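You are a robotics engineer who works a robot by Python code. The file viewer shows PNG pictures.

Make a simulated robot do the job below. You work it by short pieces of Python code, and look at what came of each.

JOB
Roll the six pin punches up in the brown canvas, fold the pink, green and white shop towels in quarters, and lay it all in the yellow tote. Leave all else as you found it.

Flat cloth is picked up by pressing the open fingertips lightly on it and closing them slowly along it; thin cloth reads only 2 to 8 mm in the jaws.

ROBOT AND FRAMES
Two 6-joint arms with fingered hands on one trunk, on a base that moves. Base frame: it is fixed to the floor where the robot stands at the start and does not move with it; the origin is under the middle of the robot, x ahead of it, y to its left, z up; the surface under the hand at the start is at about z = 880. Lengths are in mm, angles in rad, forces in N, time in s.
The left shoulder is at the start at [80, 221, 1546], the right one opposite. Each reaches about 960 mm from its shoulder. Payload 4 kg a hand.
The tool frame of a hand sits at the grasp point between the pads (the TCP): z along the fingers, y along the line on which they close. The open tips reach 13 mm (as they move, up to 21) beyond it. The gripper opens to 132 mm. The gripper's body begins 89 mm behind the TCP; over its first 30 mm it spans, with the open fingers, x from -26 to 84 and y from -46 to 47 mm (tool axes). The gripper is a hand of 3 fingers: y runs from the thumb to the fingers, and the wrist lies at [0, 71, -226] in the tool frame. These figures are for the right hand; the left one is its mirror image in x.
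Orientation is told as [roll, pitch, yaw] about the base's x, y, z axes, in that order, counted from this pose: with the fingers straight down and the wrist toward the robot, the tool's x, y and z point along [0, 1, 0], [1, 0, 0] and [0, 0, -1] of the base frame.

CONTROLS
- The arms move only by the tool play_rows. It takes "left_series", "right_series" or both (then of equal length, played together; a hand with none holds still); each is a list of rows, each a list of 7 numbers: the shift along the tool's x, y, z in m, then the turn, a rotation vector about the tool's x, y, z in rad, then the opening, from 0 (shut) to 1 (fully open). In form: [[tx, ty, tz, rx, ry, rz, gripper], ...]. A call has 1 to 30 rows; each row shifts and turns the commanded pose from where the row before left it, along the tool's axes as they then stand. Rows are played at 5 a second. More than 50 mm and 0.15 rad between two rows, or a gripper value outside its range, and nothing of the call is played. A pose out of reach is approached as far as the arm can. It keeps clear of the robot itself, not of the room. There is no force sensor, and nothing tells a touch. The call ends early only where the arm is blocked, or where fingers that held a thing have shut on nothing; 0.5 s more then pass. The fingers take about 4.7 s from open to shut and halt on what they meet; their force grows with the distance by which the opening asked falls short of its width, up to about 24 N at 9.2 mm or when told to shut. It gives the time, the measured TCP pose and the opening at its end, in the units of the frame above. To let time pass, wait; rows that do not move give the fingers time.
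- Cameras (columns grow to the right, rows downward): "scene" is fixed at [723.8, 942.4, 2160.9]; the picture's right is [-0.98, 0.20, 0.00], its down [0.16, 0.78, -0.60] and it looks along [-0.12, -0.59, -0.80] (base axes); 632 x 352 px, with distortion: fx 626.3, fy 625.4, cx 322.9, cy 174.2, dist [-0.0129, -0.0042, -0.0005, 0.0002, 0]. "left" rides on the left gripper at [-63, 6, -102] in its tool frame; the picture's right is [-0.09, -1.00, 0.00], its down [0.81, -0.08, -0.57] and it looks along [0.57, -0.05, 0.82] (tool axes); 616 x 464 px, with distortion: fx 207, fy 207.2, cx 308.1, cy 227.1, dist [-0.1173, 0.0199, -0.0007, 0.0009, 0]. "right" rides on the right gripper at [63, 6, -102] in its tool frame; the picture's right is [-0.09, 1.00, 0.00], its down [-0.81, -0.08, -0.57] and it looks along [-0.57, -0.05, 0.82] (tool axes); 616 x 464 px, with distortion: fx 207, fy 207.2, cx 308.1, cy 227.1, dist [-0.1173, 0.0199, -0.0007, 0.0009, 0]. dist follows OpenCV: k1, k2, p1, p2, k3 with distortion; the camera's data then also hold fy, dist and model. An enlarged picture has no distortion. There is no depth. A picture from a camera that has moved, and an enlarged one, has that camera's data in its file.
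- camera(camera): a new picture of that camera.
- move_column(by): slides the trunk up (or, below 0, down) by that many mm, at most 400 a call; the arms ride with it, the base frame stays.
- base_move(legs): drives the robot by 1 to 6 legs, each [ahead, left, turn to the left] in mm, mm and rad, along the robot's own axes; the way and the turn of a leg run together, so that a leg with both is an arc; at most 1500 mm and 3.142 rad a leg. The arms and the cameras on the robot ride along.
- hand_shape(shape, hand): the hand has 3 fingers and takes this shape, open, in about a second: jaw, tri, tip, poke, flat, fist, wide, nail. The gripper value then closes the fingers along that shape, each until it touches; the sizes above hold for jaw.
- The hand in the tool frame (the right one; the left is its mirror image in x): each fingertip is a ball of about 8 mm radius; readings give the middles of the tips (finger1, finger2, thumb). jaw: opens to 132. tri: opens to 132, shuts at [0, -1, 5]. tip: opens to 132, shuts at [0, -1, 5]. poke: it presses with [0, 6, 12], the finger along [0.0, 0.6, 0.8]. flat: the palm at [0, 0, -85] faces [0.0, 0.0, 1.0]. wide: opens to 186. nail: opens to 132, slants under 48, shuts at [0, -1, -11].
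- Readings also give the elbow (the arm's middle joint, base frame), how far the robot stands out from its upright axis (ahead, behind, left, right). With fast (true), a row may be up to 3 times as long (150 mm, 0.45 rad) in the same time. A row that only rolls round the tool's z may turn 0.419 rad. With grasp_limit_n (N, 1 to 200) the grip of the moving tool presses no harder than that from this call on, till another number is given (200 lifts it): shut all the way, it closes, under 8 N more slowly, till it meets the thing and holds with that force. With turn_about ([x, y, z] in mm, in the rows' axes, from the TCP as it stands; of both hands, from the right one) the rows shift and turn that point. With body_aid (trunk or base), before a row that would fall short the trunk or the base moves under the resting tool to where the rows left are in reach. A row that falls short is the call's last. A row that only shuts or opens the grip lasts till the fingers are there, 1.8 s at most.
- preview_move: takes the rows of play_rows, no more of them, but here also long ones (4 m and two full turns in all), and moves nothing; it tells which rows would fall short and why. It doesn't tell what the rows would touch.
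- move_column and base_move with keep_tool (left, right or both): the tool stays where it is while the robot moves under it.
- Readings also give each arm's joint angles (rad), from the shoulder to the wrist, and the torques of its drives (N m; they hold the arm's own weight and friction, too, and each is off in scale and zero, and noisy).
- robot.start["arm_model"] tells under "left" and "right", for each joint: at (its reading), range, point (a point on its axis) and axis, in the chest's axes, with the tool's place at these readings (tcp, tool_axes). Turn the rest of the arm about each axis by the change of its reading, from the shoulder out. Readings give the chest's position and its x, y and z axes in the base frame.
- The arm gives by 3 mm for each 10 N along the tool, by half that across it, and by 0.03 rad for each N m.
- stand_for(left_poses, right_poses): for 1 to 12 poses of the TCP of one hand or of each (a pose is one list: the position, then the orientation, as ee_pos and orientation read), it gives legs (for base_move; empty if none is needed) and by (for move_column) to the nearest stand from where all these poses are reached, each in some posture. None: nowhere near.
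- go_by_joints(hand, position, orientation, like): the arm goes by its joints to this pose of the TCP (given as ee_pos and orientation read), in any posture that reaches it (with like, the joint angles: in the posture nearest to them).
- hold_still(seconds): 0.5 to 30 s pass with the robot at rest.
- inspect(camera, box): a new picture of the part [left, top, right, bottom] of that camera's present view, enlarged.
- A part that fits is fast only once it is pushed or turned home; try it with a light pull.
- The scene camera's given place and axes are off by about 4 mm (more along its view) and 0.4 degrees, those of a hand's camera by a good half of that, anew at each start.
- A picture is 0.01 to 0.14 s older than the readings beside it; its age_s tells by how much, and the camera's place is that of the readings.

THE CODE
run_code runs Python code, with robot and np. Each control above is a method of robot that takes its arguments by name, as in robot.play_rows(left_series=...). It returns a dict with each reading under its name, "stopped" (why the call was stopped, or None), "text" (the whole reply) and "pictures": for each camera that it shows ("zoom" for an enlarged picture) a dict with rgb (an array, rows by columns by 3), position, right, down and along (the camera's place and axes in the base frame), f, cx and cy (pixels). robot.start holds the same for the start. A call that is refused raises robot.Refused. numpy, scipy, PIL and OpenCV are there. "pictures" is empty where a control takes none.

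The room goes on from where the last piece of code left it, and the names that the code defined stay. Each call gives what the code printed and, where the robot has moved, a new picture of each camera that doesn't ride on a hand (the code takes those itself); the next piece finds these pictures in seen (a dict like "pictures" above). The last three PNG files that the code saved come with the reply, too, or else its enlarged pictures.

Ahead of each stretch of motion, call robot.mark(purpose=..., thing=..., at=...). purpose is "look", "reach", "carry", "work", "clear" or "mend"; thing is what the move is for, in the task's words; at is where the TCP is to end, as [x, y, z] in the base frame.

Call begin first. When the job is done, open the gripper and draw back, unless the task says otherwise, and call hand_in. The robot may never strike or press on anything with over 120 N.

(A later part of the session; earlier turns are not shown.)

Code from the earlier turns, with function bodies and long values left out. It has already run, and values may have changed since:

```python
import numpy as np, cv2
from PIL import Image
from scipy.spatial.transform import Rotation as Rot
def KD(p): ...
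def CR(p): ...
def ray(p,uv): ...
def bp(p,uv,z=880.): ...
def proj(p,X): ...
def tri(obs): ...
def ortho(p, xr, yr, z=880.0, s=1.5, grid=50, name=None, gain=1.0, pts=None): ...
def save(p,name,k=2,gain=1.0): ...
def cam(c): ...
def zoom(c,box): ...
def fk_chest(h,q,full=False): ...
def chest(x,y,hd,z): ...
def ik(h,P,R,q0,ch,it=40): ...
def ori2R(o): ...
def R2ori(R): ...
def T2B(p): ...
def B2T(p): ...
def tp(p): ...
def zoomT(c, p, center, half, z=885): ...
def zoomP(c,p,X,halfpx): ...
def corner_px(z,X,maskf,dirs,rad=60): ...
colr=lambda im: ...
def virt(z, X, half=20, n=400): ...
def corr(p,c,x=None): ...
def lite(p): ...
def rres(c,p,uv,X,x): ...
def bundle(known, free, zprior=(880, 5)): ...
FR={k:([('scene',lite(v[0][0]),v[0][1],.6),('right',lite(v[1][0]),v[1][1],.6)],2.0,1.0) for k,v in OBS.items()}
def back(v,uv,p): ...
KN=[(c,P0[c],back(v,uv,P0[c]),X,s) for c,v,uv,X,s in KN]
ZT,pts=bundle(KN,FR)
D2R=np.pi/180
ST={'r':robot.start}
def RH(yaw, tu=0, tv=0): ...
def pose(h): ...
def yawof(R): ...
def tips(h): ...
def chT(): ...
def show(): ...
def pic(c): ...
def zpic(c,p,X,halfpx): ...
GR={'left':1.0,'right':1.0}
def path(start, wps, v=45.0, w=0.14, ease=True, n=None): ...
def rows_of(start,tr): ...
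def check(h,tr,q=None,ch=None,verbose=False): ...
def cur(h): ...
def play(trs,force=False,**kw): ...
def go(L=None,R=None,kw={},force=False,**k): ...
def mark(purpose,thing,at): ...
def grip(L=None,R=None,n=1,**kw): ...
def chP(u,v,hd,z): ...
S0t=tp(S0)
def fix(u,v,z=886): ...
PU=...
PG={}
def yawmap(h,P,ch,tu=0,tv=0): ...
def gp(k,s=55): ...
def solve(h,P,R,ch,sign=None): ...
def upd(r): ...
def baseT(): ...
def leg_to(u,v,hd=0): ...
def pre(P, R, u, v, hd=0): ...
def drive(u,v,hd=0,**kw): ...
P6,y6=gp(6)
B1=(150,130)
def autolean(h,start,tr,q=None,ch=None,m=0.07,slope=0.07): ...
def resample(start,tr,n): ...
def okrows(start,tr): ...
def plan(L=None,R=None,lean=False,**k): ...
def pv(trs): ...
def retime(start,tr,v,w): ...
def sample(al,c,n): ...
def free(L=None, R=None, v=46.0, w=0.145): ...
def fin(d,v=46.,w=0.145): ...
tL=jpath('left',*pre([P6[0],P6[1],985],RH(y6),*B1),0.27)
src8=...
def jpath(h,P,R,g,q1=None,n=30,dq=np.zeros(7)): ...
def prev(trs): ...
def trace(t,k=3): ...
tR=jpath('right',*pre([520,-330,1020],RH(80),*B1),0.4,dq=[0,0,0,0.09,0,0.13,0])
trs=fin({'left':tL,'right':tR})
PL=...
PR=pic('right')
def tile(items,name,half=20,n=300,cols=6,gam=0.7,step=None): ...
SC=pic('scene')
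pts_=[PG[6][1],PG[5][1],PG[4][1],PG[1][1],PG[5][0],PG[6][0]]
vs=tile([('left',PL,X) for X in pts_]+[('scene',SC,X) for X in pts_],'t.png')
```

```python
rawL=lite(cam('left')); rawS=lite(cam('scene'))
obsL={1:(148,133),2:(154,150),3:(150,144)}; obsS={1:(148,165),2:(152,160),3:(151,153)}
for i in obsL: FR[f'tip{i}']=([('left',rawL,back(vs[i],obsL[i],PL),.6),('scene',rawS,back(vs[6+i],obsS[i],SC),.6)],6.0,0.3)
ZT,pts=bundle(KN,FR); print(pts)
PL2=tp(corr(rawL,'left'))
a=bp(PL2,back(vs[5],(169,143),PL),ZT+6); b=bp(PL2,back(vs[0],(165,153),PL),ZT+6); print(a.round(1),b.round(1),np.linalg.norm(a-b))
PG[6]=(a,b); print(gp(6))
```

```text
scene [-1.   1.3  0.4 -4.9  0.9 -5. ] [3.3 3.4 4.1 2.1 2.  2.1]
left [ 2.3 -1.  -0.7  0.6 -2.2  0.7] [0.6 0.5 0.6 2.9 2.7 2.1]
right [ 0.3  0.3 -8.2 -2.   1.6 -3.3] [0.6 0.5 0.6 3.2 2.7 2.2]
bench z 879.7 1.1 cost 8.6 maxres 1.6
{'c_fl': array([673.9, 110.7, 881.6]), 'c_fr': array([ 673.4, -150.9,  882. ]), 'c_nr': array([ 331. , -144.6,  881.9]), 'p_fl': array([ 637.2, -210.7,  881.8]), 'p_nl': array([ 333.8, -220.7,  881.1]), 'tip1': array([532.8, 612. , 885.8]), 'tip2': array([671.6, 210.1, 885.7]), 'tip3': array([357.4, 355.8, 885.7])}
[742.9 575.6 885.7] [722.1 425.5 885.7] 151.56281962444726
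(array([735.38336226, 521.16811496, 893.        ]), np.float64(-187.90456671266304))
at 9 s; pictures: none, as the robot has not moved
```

```python
P6,y6=gp(6); P6[2]=893.0
mark('reach','pin punch',P6)
go([(P6+[0,0,25],RH(y6),0.25,35),(P6,RH(y6),0.24,12)]); show()
r=grip(L=0.0,grasp_limit_n=8); show(); print(r['left_fingertips'],r['left_joint torques'])
mark('carry','pin punch',[440,-28,897])
r=go([(P6+[0,0,24],None,0,8)]); show(); print(r['left_joint torques'])
PL=pic('left'); save(PL,'l.png',2,1.3)
```

```text
left [736.3 521.4 894.6] yaw 172.0 z [ 0. -0. -1.] w 31.7 q [ 0.41  0.26  0.    1.2   0.44 -0.89  2.42]
right [ 511.5 -336.2 1020.1] yaw 79.5 z [ 0.  0. -1.] w 53.3 q [ 0.52 -0.08  0.    1.99 -0.64 -1.62 -2.05]
t 10.5 base [150. 128.] -0.01 chest z 1545.7 stopped None
left [736.9 521.5 894.8] yaw 172.0 z [ 0.  0. -1.] w 7.0 q [ 0.41  0.26  0.    1.2   0.44 -0.89  2.42]
right [ 512.  -336.2 1020.2] yaw 79.5 z [ 0.  0. -1.] w 53.3 q [ 0.52 -0.08  0.    1.99 -0.65 -1.62 -2.05]
t 12.3 base [150. 128.] -0.01 chest z 1545.5 stopped None
[[-12.1, 12.1, 5.4], [12.2, 12.4, 5.9], [0.1, -12.2, 3.9]] [-0.45, 10.66, -0.68, 3.99, 0.14, 0.18, -0.08]
STOPPED stopped in row 3 (left hand): the held thing left the tool; the commanded pose is now the measured one
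time: 13.8
left_ee_pos: [879.7, 201.3, 916.4]
left_orientation: [0.0, 0.002, 2.611]
left_grip_width: 0.0
left_shape: jaw
left_fingertips: [[-11.8, 4.3, 4.5], [11.8, 4.1, 4.4], [0.7, -4.4, 2.2]]
left_joint angles: [0.41, 0.251, 0.0, 1.288, 0.421, -0.955, 2.459]
left_joint torques: [-0.09, 13.24, -0.75, 7.09, 0.28, 0.41, -0.08]
left_elbow: [476.0, 235.0, 1192.0]
right_ee_pos: [345.8, -505.6, 1020.4]
right_orientation: [0.002, -0.005, 0.997]
right_grip_width: 53.3
right_shape: jaw
right_fingertips: [[11.8, 34.9, 5.0], [-12.1, 34.6, 4.8], [-0.2, -35.5, 4.1]]
right_joint angles: [0.52, -0.077, 0.0,
left [736.7 521.2 916.4] yaw 172.0 z [ 0. -0. -1.] w 0.0 q [ 0.41  0.25  0.    1.29  0.42 -0.96  2.46]
right [ 512.3 -335.8 1020.4] yaw 79.5 z [-0.    0.01 -1.  ] w 53.3 q [ 0.52 -0.08  0.    1.99 -0.64 -1.62 -2.05]
t 13.8 base [150. 128.] -0.01 chest z 1545.5 stopped stopped in row 3 (left hand): the held thing left the tool; the commanded pose is now the measured one
[-0.09, 13.24, -0.75, 7.09, 0.28, 0.41, -0.08]
at 14 s; pictures: scene, l.png
```

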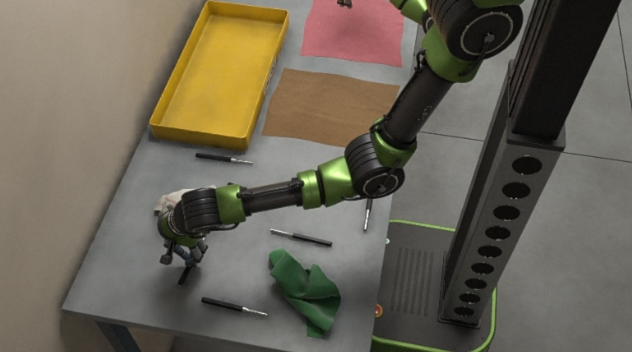

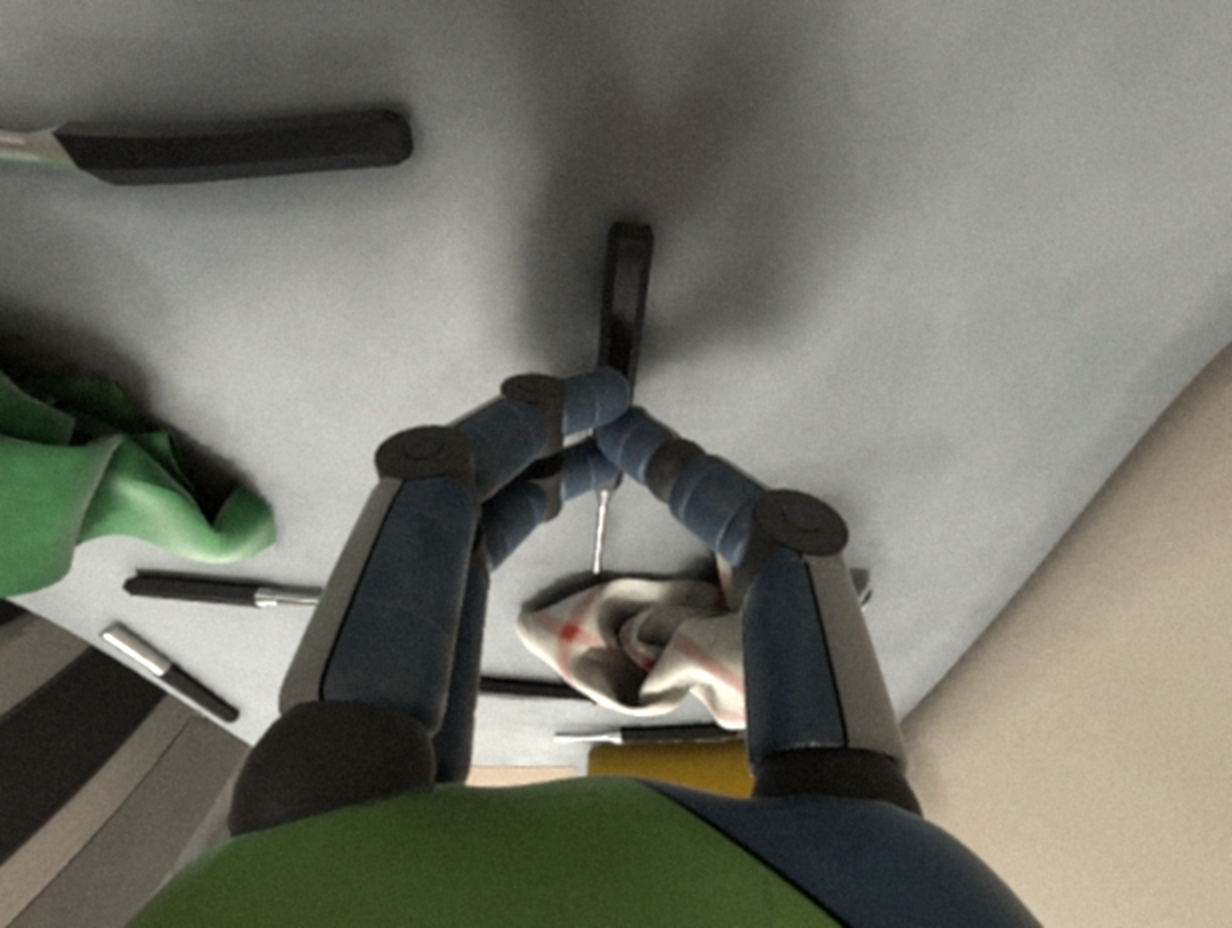

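```python
mark('mend','pin punch',P6)
r=upd(robot.hand_shape(shape='nail',hand='left')); GR['left']=1.0; print(r['left_grip_width'],r['left_fingertips'])
r=grip(L=0.19,n=2); print(r['left_grip_width'],r['left_fingertips']); show()
PL=pic('left'); save(PL,'l.png',2,1.3)
z=zpic('left',PL,pose('left')[0],110); save(z,'z.png',2,1.5)
```

```text
130.6 [[-11.9, 70.7, 5.7], [12.3, 70.9, 6.1], [0.0, -73.1, 5.4]]
25.0 [[-12.0, 20.2, -12.0], [11.8, 20.6, -10.6], [0.7, -21.3, -12.2]]
left [736.7 521.2 916.3] yaw 172.0 z [ 0. -0. -1.] w 25.0 q [ 0.41  0.25  0.    1.29  0.42 -0.96  2.46]
right [ 512.3 -335.8 1020.3] yaw 79.5 z [-0.    0.01 -1.  ] w 53.3 q [ 0.52 -0.08  0.    1.99 -0.64 -1.62 -2.05]
t 17.0 base [150. 128.] -0.01 chest z 1545.5 stopped None
at 17 s; pictures: scene, l.png, z.png
```

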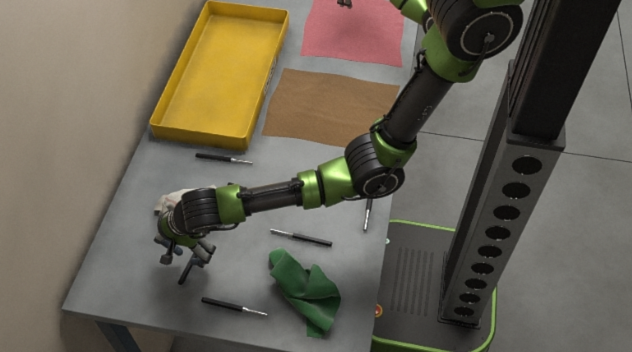

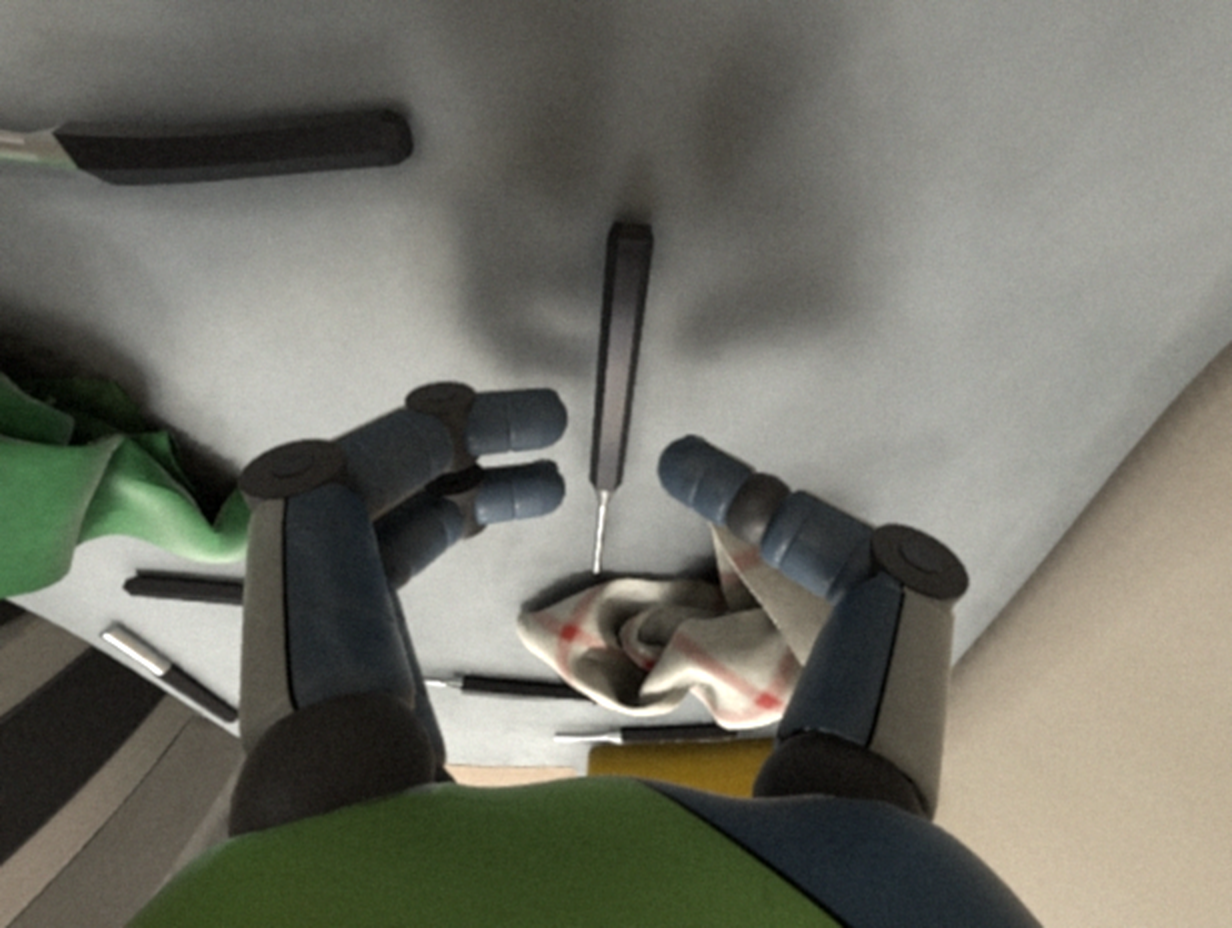

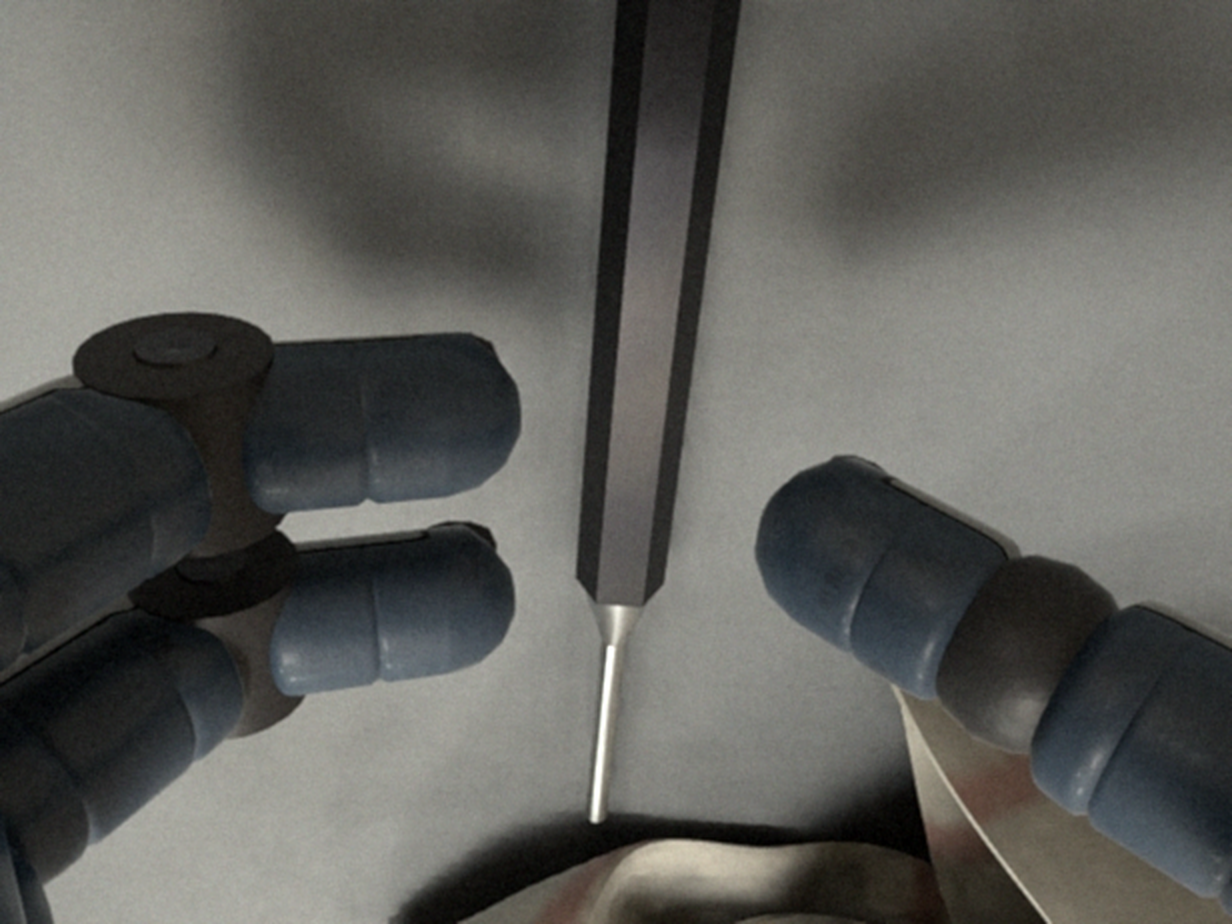

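```python
def sh(h):
    r=ST['r'];P,R=pose(h); print(h,P.round(1),'cmd z',round(cur(h)[0][2],1),'w',r[h+'_grip_width'],'tips z',tips(h)[:,2].round(1),'tq',r[h+'_joint torques'][1],r[h+'_joint torques'][3],r['stopped'] or '')
P=np.r_[P6[:2],876.5]
mark('reach','pin punch',P)
go([(P+[0,0,12],RH(y6),0.19,15),(P,RH(y6),0.19,6)]); sh('left')
grip(L=0.0,grasp_limit_n=5); sh('left'); print(ST['r']['left_fingertips'])
mark('carry','pin punch',[440,-28,885])
go([(P+[0,0,24],None,0,8)]); sh('left')
PL=pic('left'); z=zpic('left',PL,pose('left')[0],130); save(z,'z.png',2,1.5)
```

```text
left [735.6 520.7 878.2] cmd z 876.5 w 25.8 tips z [888.9 889.7 890.5] tq 12.03 4.98 
left [735.9 521.8 877.8] cmd z 876.5 w 9.6 tips z [888.6 889.4 891. ] tq 11.17 5.62 
[[-11.8, 12.3, -10.9], [11.9, 12.1, -11.7], [-0.7, -13.4, -13.1]]
left [734.9 521.4 900.1] cmd z 900.5 w 7.4 tips z [911.2 911.5 913. ] tq 13.45 7.45
at 21 s; pictures: scene, z.png
```

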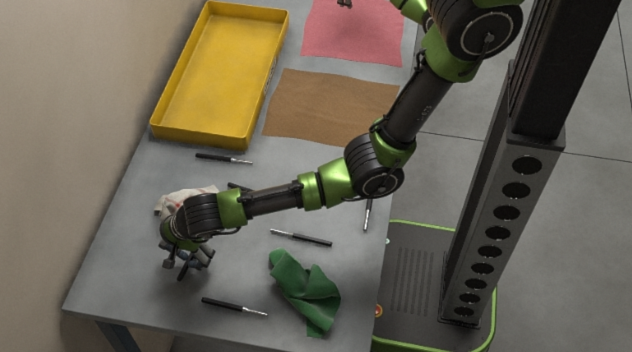

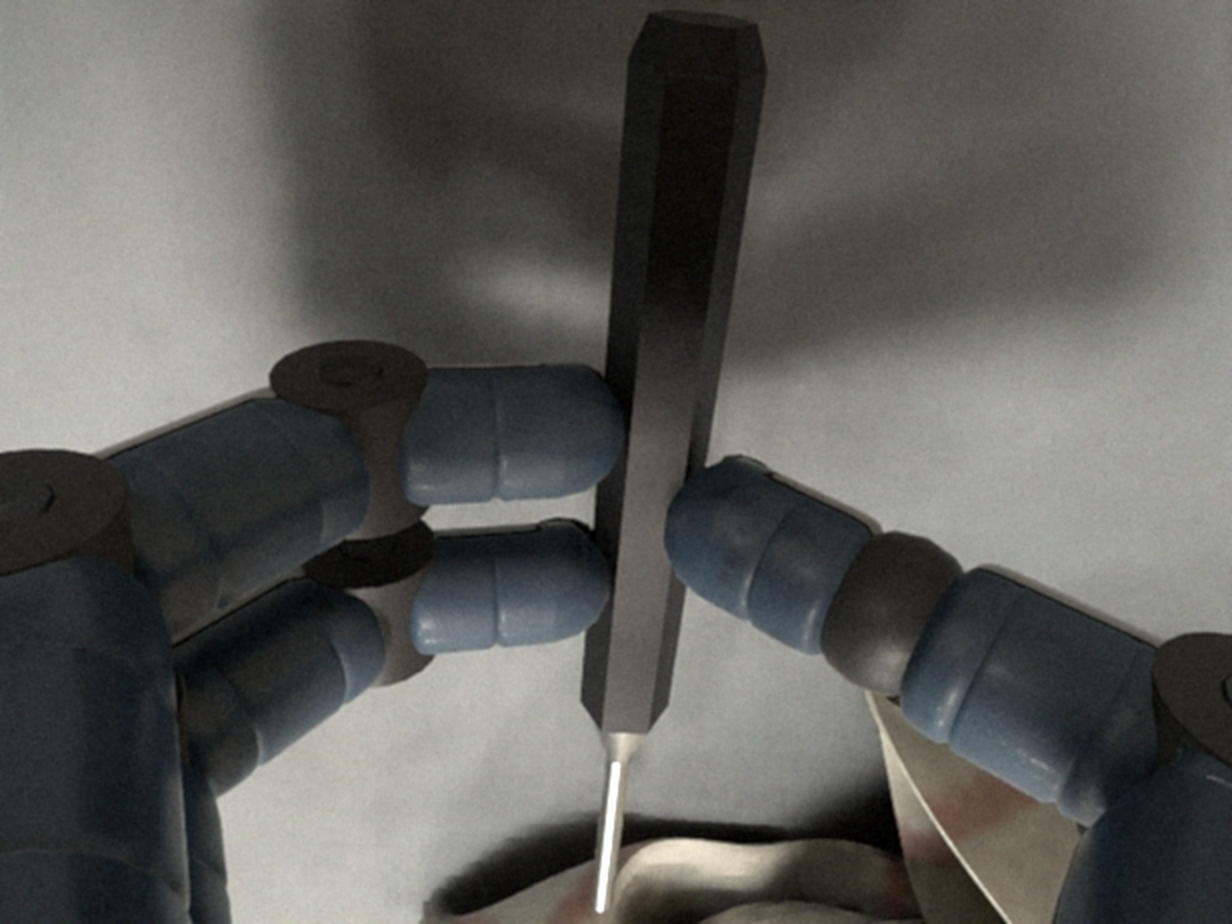

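```python
def inhand(z,uvh,uvt,L=150.5):
    P,R=pose('left'); o=R.T@(z['position']-P); dh=R.T@ray(z,uvh)[0]; dt=R.T@ray(z,uvt)[0]
    zs=np.linspace(-25,15,401); A=o+dh*((zs-o[2])/dh[2])[:,None]; B=o+dt*((zs-o[2])/dt[2])[:,None]
    i=np.argmin(abs(np.linalg.norm(A-B,axis=1)-L)); return A[i].round(1),B[i].round(1)
print(inhand(z,(351,14),(300,455)))
T=np.array([434,-28,881.5])
wp=[([733,515,945],RH(168),0,25),([650,370,975],RH(115,3,0),0,35),([530,130,965],RH(55,10,-8),0,35),(T+[3,8,45],RH(4,7,-3),0,35),(T+[0,0,14],RH(0),0,15)]
trs=plan(wp); print(len(trs['left']),check('left',trs['left']))
if prev(trs):
    play(trs); sh('left')
    PL=pic('left'); save(PL,'l.png',2,1.3); ortho(PL,(300,700),(-200,200),z=881.7,s=2,name='o.png')
```

```text
(array([-54. ,  -3.6,  -6. ]), array([96.4, -3.1, -6. ]))
25 {'err': np.float64(0.0), 'jump': np.float64(0.13), 'margin': np.float64(0.13), 'q': array([-0.93,  0.25,  0.  ,  1.23,  0.58, -1.88,  1.  ])}
left [433.7 -28.6 895.3] cmd z 895.5 w 5.6 tips z [906.3 905.7 907.7] tq 13.07 5.94
at 27 s; pictures: scene, l.png, o.png
```

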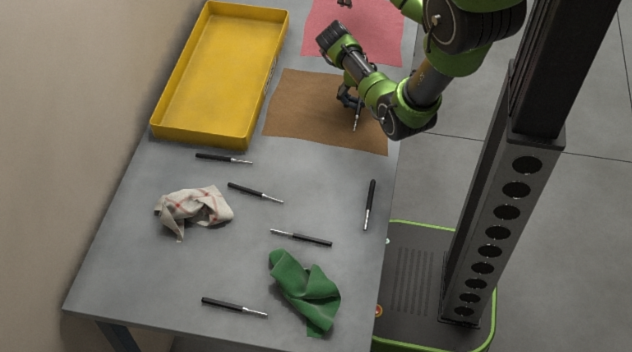

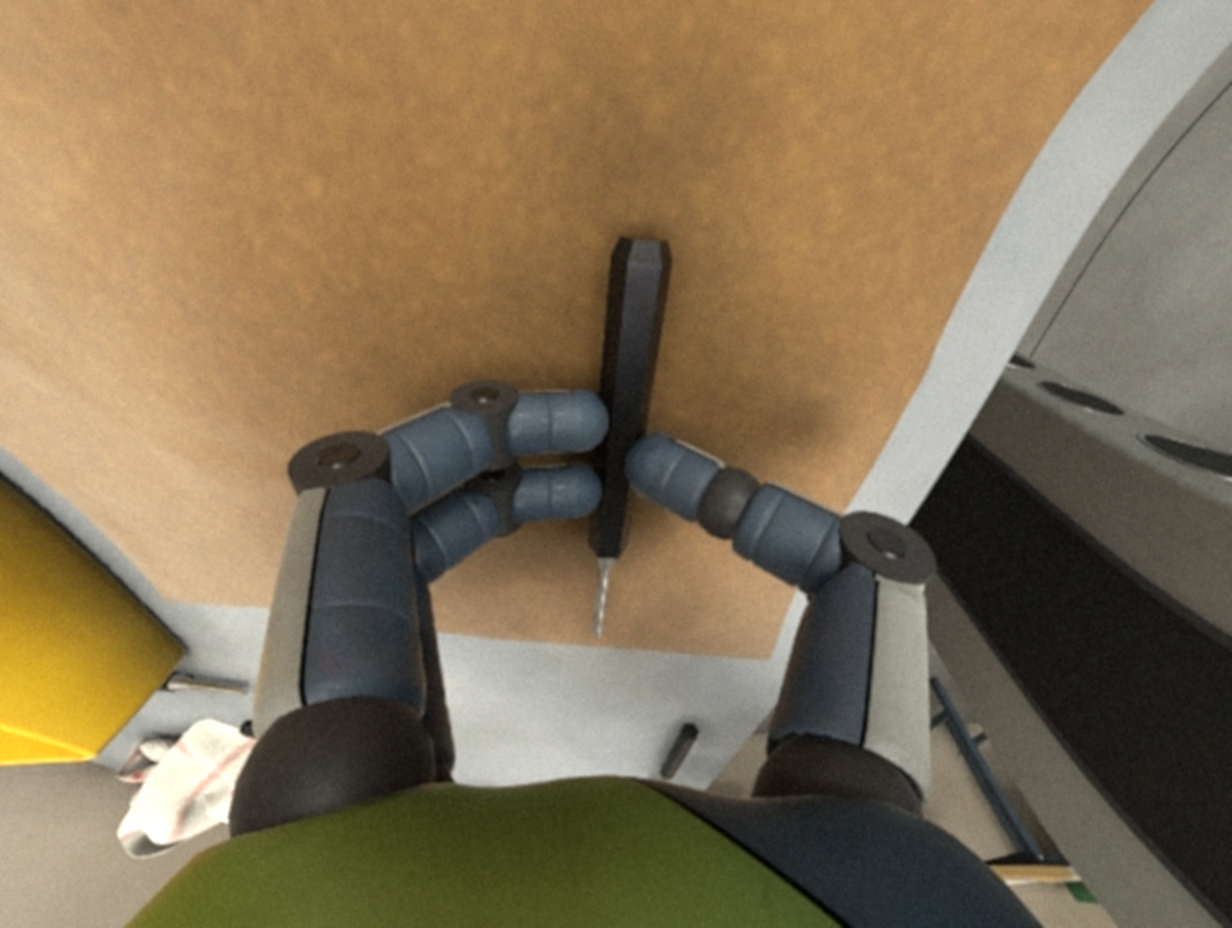

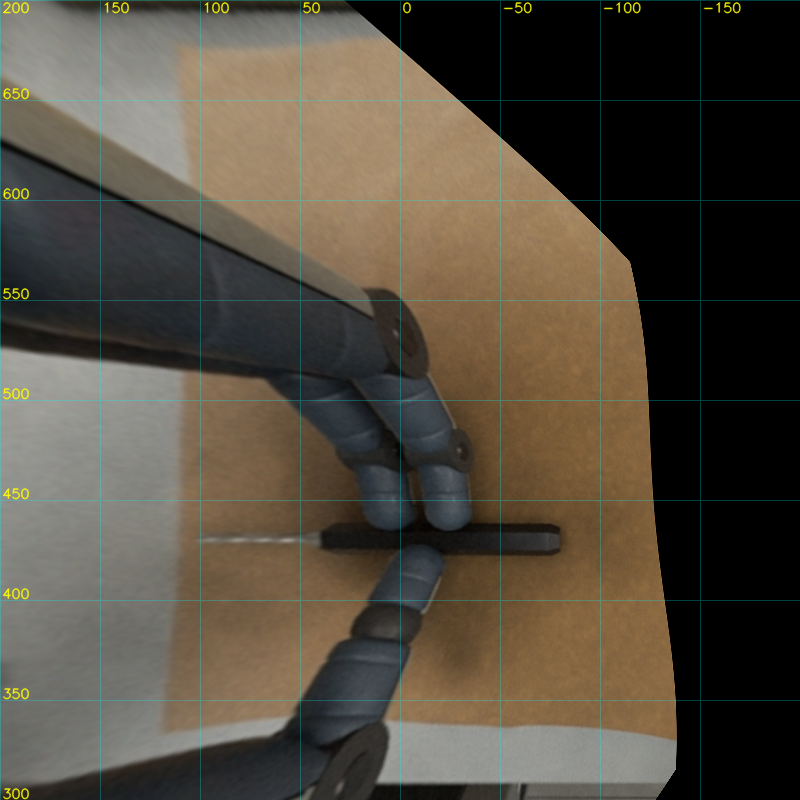

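```python
def tool_pt(h,p,uv,x):
    P,R=pose(h); o=R.T@(p['position']-P); d=R.T@ray(p,uv)[0]; return (o+d*(x-o[0])/d[0]).round(1)
for n,uv,x in(('DIP',(487/2,395/2),-22),('PIP',(338/2,455/2),-23),('PIP outer',(289/2,467/2),-23),('thIP',(730/2,500/2),-9),('thMP',(888/2,545/2),-11.5),('thMP outer',(935/2,565/2),-11.5)): print(n,tool_pt('left',PL,uv,x))
T=np.array([437,-28,882.3])
go([(T,RH(0),0,6)]); sh('left')
mark('clear','pin punch',T+[0,0,40])
grip(L=0.16); sh('left')
SC=pic('scene')
for k,(a,b) in PU.items():
    if k!=6:
        f=lambda q:bp(SC,proj(S0t,[q[0],q[1],886]),885.7); PG[k]=(f(a),f(b))
P3,y3=gp(3); print(P3,y3)
mark('reach','pin punch',P3)
wp=[(T+[0,0,22],RH(0),0.19,20),([480,60,935],RH(-30,14,-8),0.19),([600,230,945],RH(-80,10,0),0.19),([P3[0],P3[1],915],RH(y3),0.19)]
trs=free(wp); print(len(trs['left']),check('left',trs['left']))
if prev(trs):
    play(trs); sh('left')
    PL=pic('left'); save(PL,'l.png',2,1.3); ortho(PL,(540,860),(130,420),z=885.7,s=3,grid=20,name='o.png',pts=[*PG[3],*PG[4]])
```

```text
DIP [-22.   28.6 -22.5]
PIP [-23.   47.2 -48.5]
PIP outer [-23.   53.4 -52.7]
thIP [ -9.  -24.5 -36.2]
thMP [-11.5 -52.9 -49.8]
thMP outer [-11.5 -60.5 -54.7]
left [437.4 -28.6 882.4] cmd z 882.3 w 5.6 tips z [893.4 892.8 894.8] tq 12.58 5.56 
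left [437.2 -28.3 881.8] cmd z 882.3 w 20.3 tips z [893.1 891.6 892.9] tq 12.21 6.02 
[660.28559962 297.20037091 893.        ] -99.70543030896386
15 {'err': np.float64(0.0), 'jump': np.float64(0.2), 'margin': np.float64(0.07), 'q': array([-0.26,  0.15,  0.  ,  1.41, -0.69, -1.63, -1.49])}
left [659.4 297.1 914. ] cmd z 915.0 w 24.2 tips z [924.6 923.5 926.6] tq 10.48 6.18
at 33 s; pictures: scene, l.png, o.png
```

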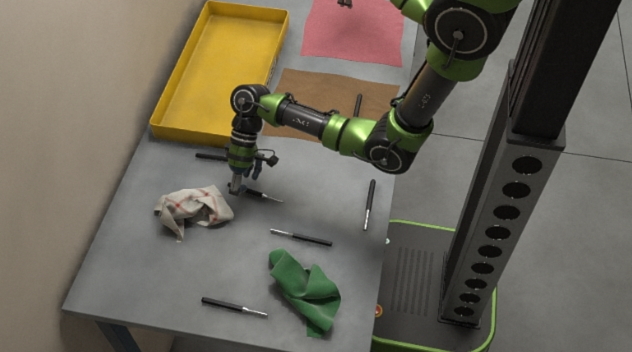

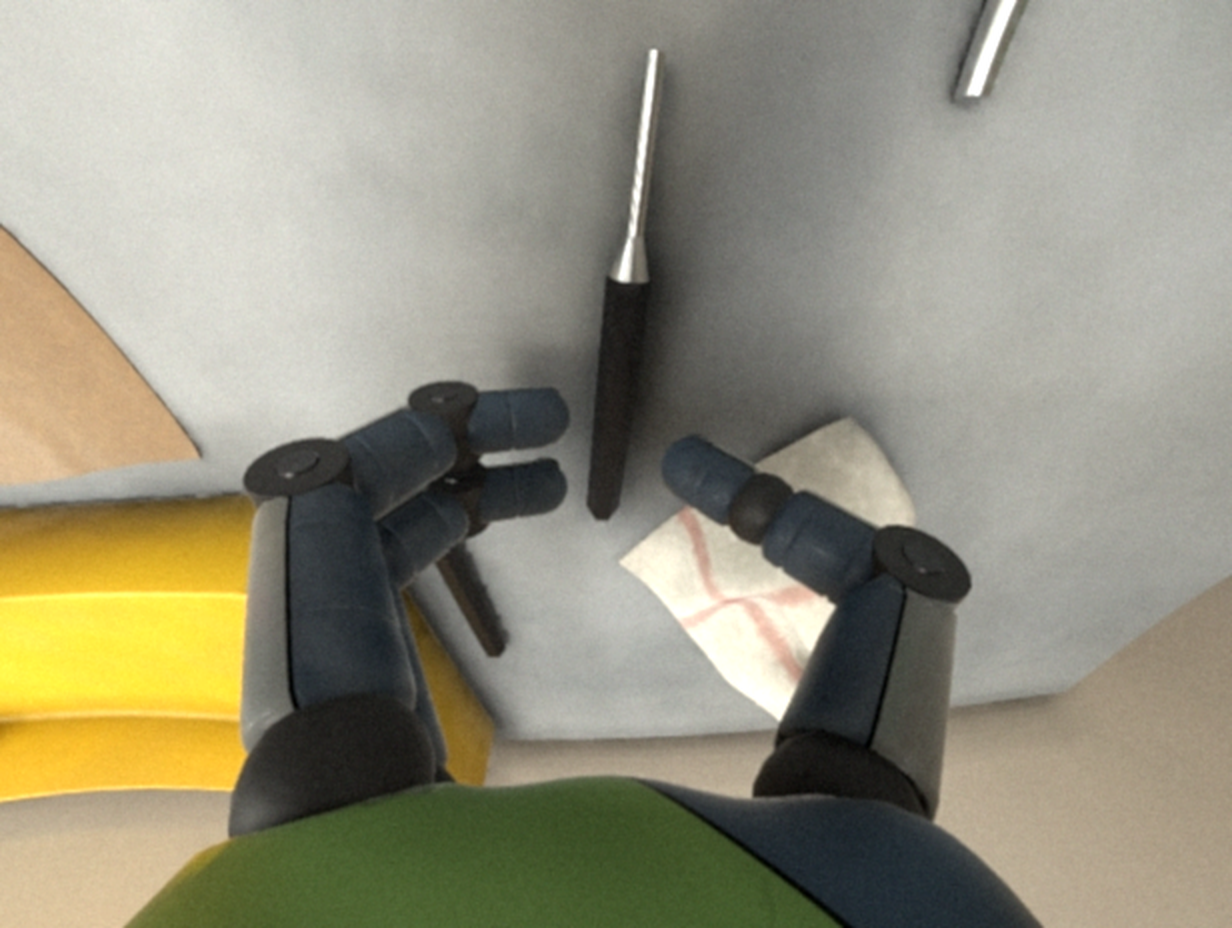

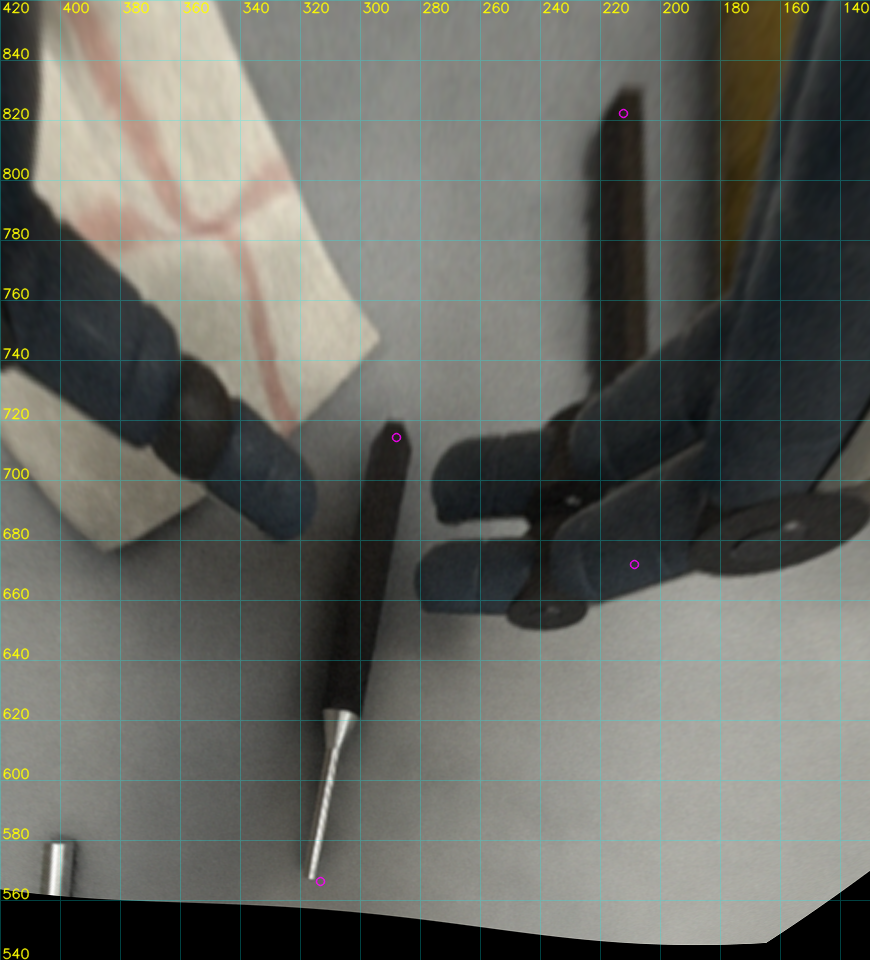

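```python
def pick(k,s=55):
    P,y=gp(k,s); P[2]=876.3
    mark('reach','pin punch',P)
    go([(P+[0,0,13],RH(y),0.19,20),(P,RH(y),0.19,6.5)]); sh('left')
    grip(L=0.0,grasp_limit_n=5); sh('left')
    return P,y
def carry(P,y,T,via=None,yaw=-180):
    T=np.array(T,float); mark('carry','pin punch',T)
    r=go([(P+[0,0,24],None,0,8)]); sh('left')
    if r['stopped'] or r['left_grip_width']<2: return False
    mid=(P+T)/2; mid[2]=950
    if via is not None: mid=np.array(via,float)
    a=P*0.93+mid*0.07; a[2]=930
    b=T*0.95+mid*0.05; b[2]=T[2]+32
    trs=plan([(a,RH(y+0.05*(yaw-y)),0,25),(mid,RH((y+yaw)/2),0,35),(b,RH(yaw+0.03*(y-yaw)),0,35),(T+[0,0,10],RH(yaw),0,15)])
    r=play(trs); sh('left'); return not r['stopped']
def lookpile(z=887.7):
    global PL
    PL=pic('left'); zz=zpic('left',PL,pose('left')[0],150); save(zz,'z.png',1.6,1.4)
    ortho(PL,(380,540),(-130,110),z=z,s=4,grid=20,name='o.png',gain=1.3); return zz
PG[3]=(np.array([714.5,290,885.7]),np.array([567,316,885.7]))
P,y=pick(3)
if carry(P,y,[449,-28,895]): zz=lookpile()
```

```text
left [660.8 299.2 877.8] cmd z 876.3 w 24.8 tips z [888.3 887.3 891.5] tq 9.35 4.23 
left [661.4 298.9 877.2] cmd z 876.3 w 10.6 tips z [887.8 888.2 889.6] tq 8.66 4.83 
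STOPPED stopped in row 3 (left hand): the held thing left the tool; the commanded pose is now the measured one
time: 37.1
left_ee_pos: [724.6, 24.7, 899.1]
left_orientation: [-0.002, 0.004, -2.133]
left_grip_width: 0.0
left_shape: nail
left_fingertips: [[-12.7, 5.0, -11.0], [11.8, 5.1, -11.6], [0.0, -6.7, -12.7]]
left_joint angles: [-0.267, 0.148, 0.0, 1.372, -0.696, -1.6, -1.457]
left_joint torques: [-0.39, 11.16, -0.7, 6.01, -0.47, -0.06, -0.05]
left_elbow: [419.0, 176.0, 1180.0]
right_ee_pos: [345.6, -506.3, 1020.0]
right_orientation: [0.002, -0.005, 0.997]
right_grip_width: 53.3
right_shape: jaw
right_fingertips: [[11.8, 34.9, 5.0], [-12.1, 34.6, 4.8], [-0.2, -35.5, 4.1]]
right_joint angles: [0.518
left [660.6 298.9 899.1] cmd z 899.1 w 0.0 tips z [910.1 910.7 911.8] tq 11.16 6.01 stopped in row 3 (left hand): the held thing left the tool; the commanded pose is now the measured one
at 37 s; pictures: scene
```

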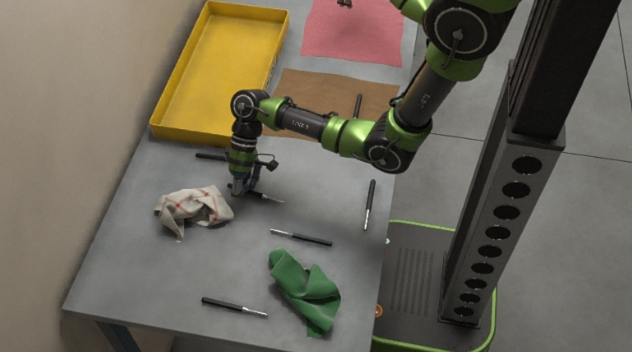

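```python
PL=pic('left'); zz=zpic('left',PL,pose('left')[0],150); save(zz,'z.png',2,1.5)
ortho(PL,(540,760),(220,380),z=885.7,s=4,grid=20,name='o.png',pts=[*PG[3]],gain=1.3)
zs=zpic('scene',SC,pose('left')[0],53); save(zs,'s.png',2,1.5)
```

```text
at 37 s; pictures: z.png, o.png, s.png
```

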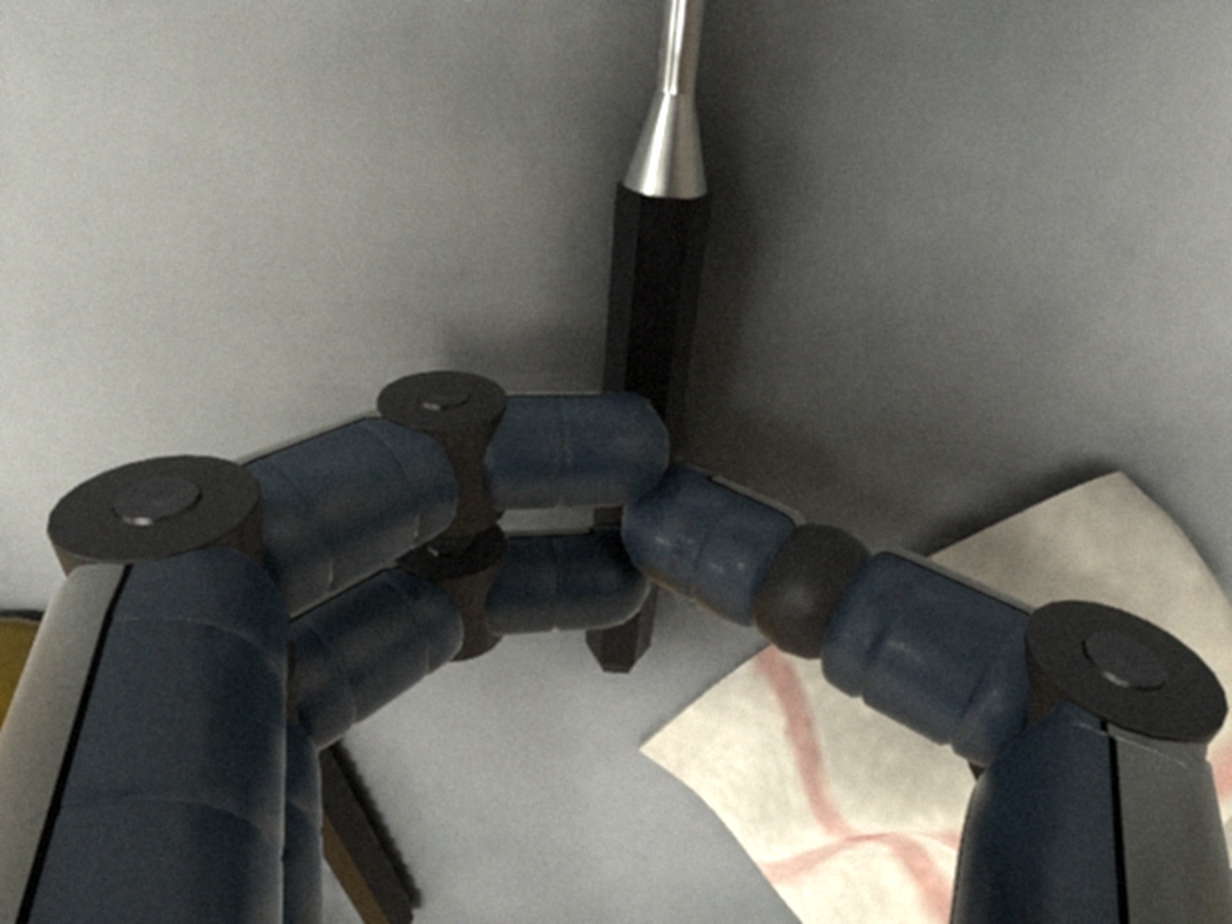

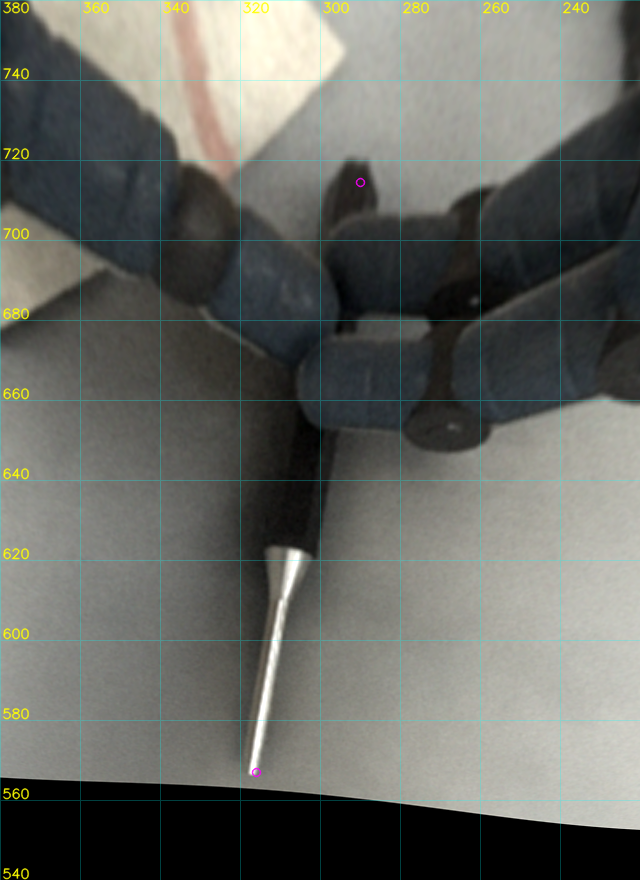

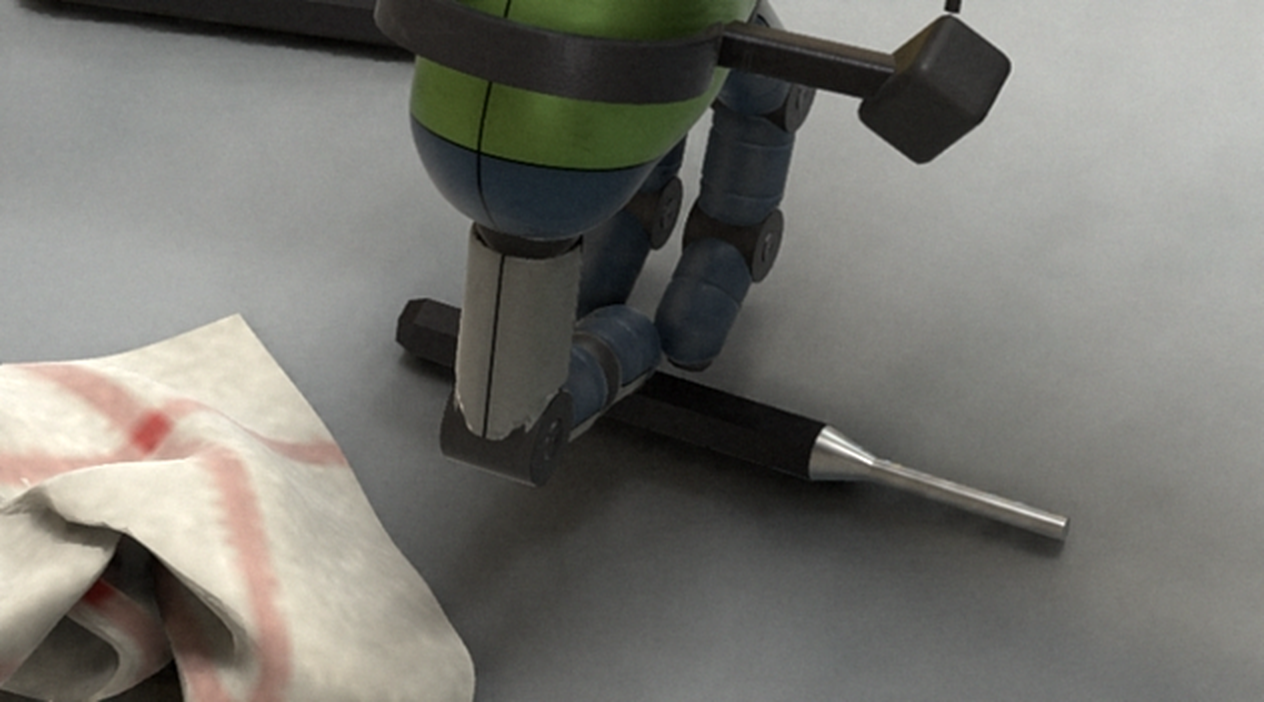

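```python
def RX(R,deg): return R@Rot.from_euler('x',deg*D2R).as_matrix()
print((RX(RH(-100),-3.5)@[0,-20,0])[2],(RX(RH(-100),-3.5)@[0,20,0])[2])
def pick(k,s=53,F=12,zc=875.5,tilt=-3.5):
    P,y=gp(k,s); P[2]=zc; R=RX(RH(y),tilt); P=P+np.r_[R[:2,2]*11,0]
    go([(P+[0,0,14],R,0.18,20),(P,R,0.18,7)]); sh('left')
    grip(L=0.0,grasp_limit_n=F); sh('left'); print(ST['r']['left_fingertips'])
    return P,y
def lift(P):
    R=cur('left')[1]
    r=play({'left':[(P+[0,0,d],R,0) for d in(3,6,9,13,19,26)]}); sh('left'); print(r['left_fingertips'])
    return not r['stopped'] and r['left_grip_width']>2
def carry(P,y,T,via=None,yaw=-180):
    T=np.array(T,float)
    mid=(P+T)/2; mid[2]=950
    if via is not None: mid=np.array(via,float)
    a=P*0.93+mid*0.07; a[2]=930
    b=T*0.95+mid*0.05; b[2]=T[2]+32
    trs=plan([(a,RH(y+0.05*(yaw-y)),0,25),(mid,RH((y+yaw)/2),0,35),(b,RH(yaw+0.03*(y-yaw)),0,35),(T+[0,0,10],RH(yaw),0,15)])
    r=play(trs); sh('left'); return not r['stopped']
PG[3]=(np.array([714,291,885.7]),np.array([566.5,316.5,885.7]))
mark('mend','pin punch',[661,299,876])
grip(L=0.18)
P,y=pick(3)
mark('carry','pin punch',[449,-28,895])
ok=lift(P)
PL=pic('left'); zz=zpic('left',PL,pose('left')[0],150); save(zz,'z.png',2,1.5)
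```

```text
-1.2209707906971374 1.2209707906971374
left [661.9 299.7 878.8] cmd z 875.5 w 24.2 tips z [890.6 890.9 890.6] tq 8.85 3.63 
left [662.9 299.  877.2] cmd z 875.5 w 11.7 tips z [888.5 890.2 890.3] tq 8.4 4.87 
[[-12.4, 11.9, -10.6], [12.2, 11.5, -12.3], [0.3, -13.6, -14.0]]
STOPPED stopped in row 6 (left hand): the held thing left the tool; the commanded pose is now the measured one
time: 42.0
left_ee_pos: [726.1, 24.8, 901.6]
left_orientation: [0.0, -0.061, -2.133]
left_grip_width: 0.0
left_shape: nail
left_fingertips: [[-12.0, 4.9, -10.8], [12.2, 5.2, -10.9], [-0.7, -6.2, -12.2]]
left_joint angles: [-0.232, 0.143, 0.0, 1.398, -0.635, -1.587, -1.496]
left_joint torques: [0.17, 10.26, -0.71, 6.49, -0.42, -0.09, -0.1]
left_elbow: [419.0, 180.0, 1180.0]
right_ee_pos: [345.5, -506.2, 1020.0]
right_orientation: [0.002, -0.005, 0.997]
right_grip_width: 53.3
right_shape: jaw
right_fingertips: [[11.8, 34.9, 5.0], [-12.1, 34.6, 4.8], [-0.2, -35.5, 4.1]]
right_joint angles: [0.518
left [661.9 299.5 901.6] cmd z 901.6 w 0.0 tips z [912.7 912.8 913.4] tq 10.26 6.49 stopped in row 6 (left hand): the held thing left the tool; the commanded pose is now the measured one
[[-12.0, 4.9, -10.8], [12.2, 5.2, -10.9], [-0.7, -6.2, -12.2]]
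at 42 s; pictures: scene, z.png
```

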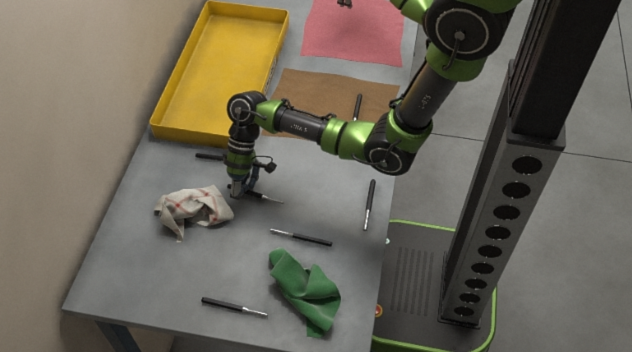

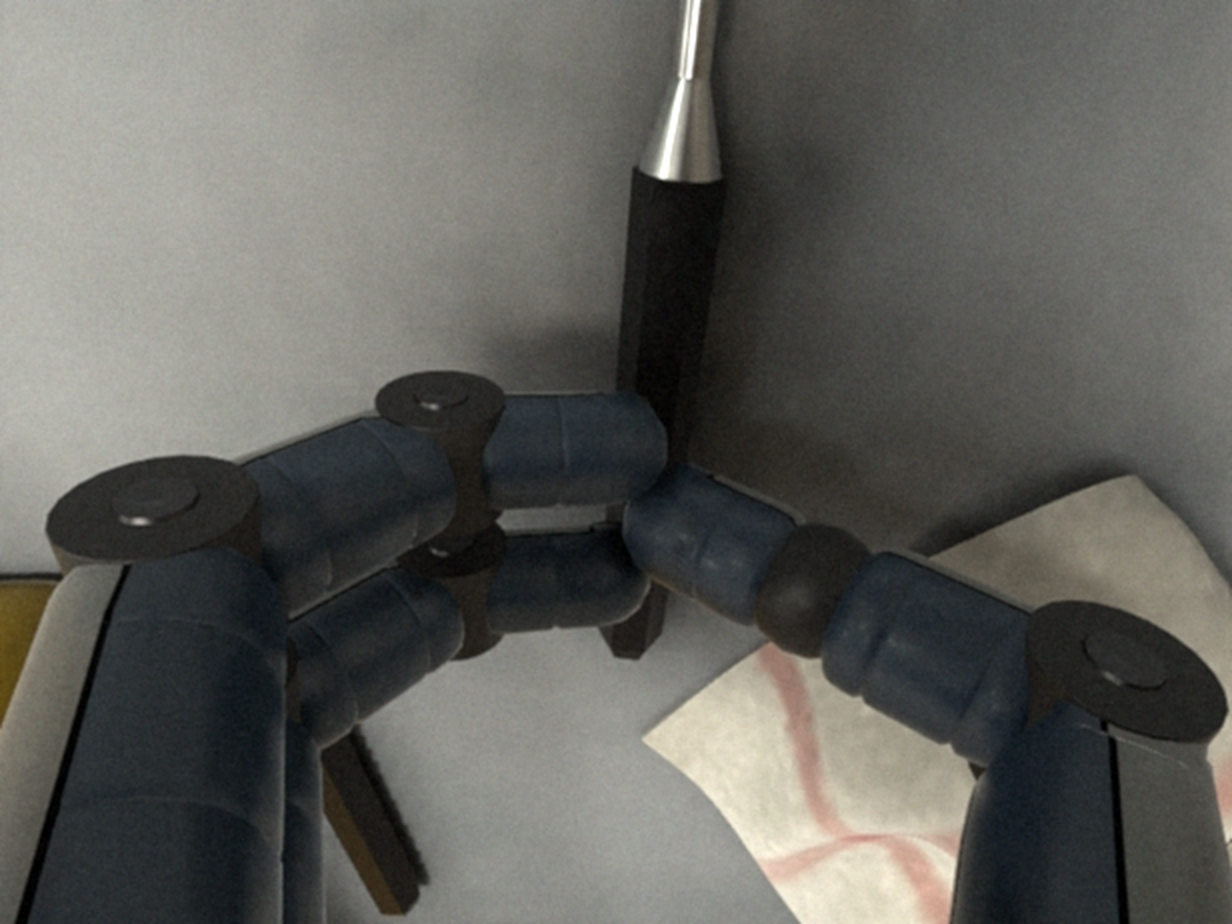

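```python
ortho(PL,(540,760),(220,380),z=885.7,s=4,grid=20,name='o.png',pts=[*PG[3]],gain=1.3)
mark('mend','pin punch',[661,299,877])
P,y=gp(3,53); P[2]=877.0; R=RH(y)
go([(P+[0,0,18],R,0.18,-3),(P,R,0.18,7)]); sh('left')
ims=[]
def snap():
    p=pic('left'); z=zpic('left',p,pose('left')[0]+[0,0,8],60); ims.append(np.clip(z['rgb']*1.6,0,255).astype(np.uint8))
snap()
grip(L=0.0,grasp_limit_n=5); sh('left'); print(ST['r']['left_fingertips']); snap()
play({'left':[(P+[0,0,2],R,0),(P+[0,0,4],R,0),(P+[0,0,4],R,0),(P+[0,0,4],R,0)]}); sh('left'); print(ST['r']['left_fingertips']); snap()
Image.fromarray(np.hstack(ims)).save('z.png')
```

```text
left [661.6 300.6 878.2] cmd z 877.0 w 24.3 tips z [888.4 888.9 889.7] tq 10.33 5.01 
left [662.  300.3 877.8] cmd z 877.0 w 9.9 tips z [889.3 888.4 890.8] tq 9.1 5.52 
[[-12.2, 12.2, -11.5], [11.9, 12.1, -10.6], [-0.5, -13.5, -13.0]]
left [661.5 300.3 880.8] cmd z 881.0 w 8.2 tips z [891.8 891.8 894.1] tq 10.71 6.06 
[[-11.7, 11.4, -11.0], [12.3, 10.9, -11.0], [-0.3, -11.4, -13.3]]
at 46 s; pictures: scene, o.png, z.png
```

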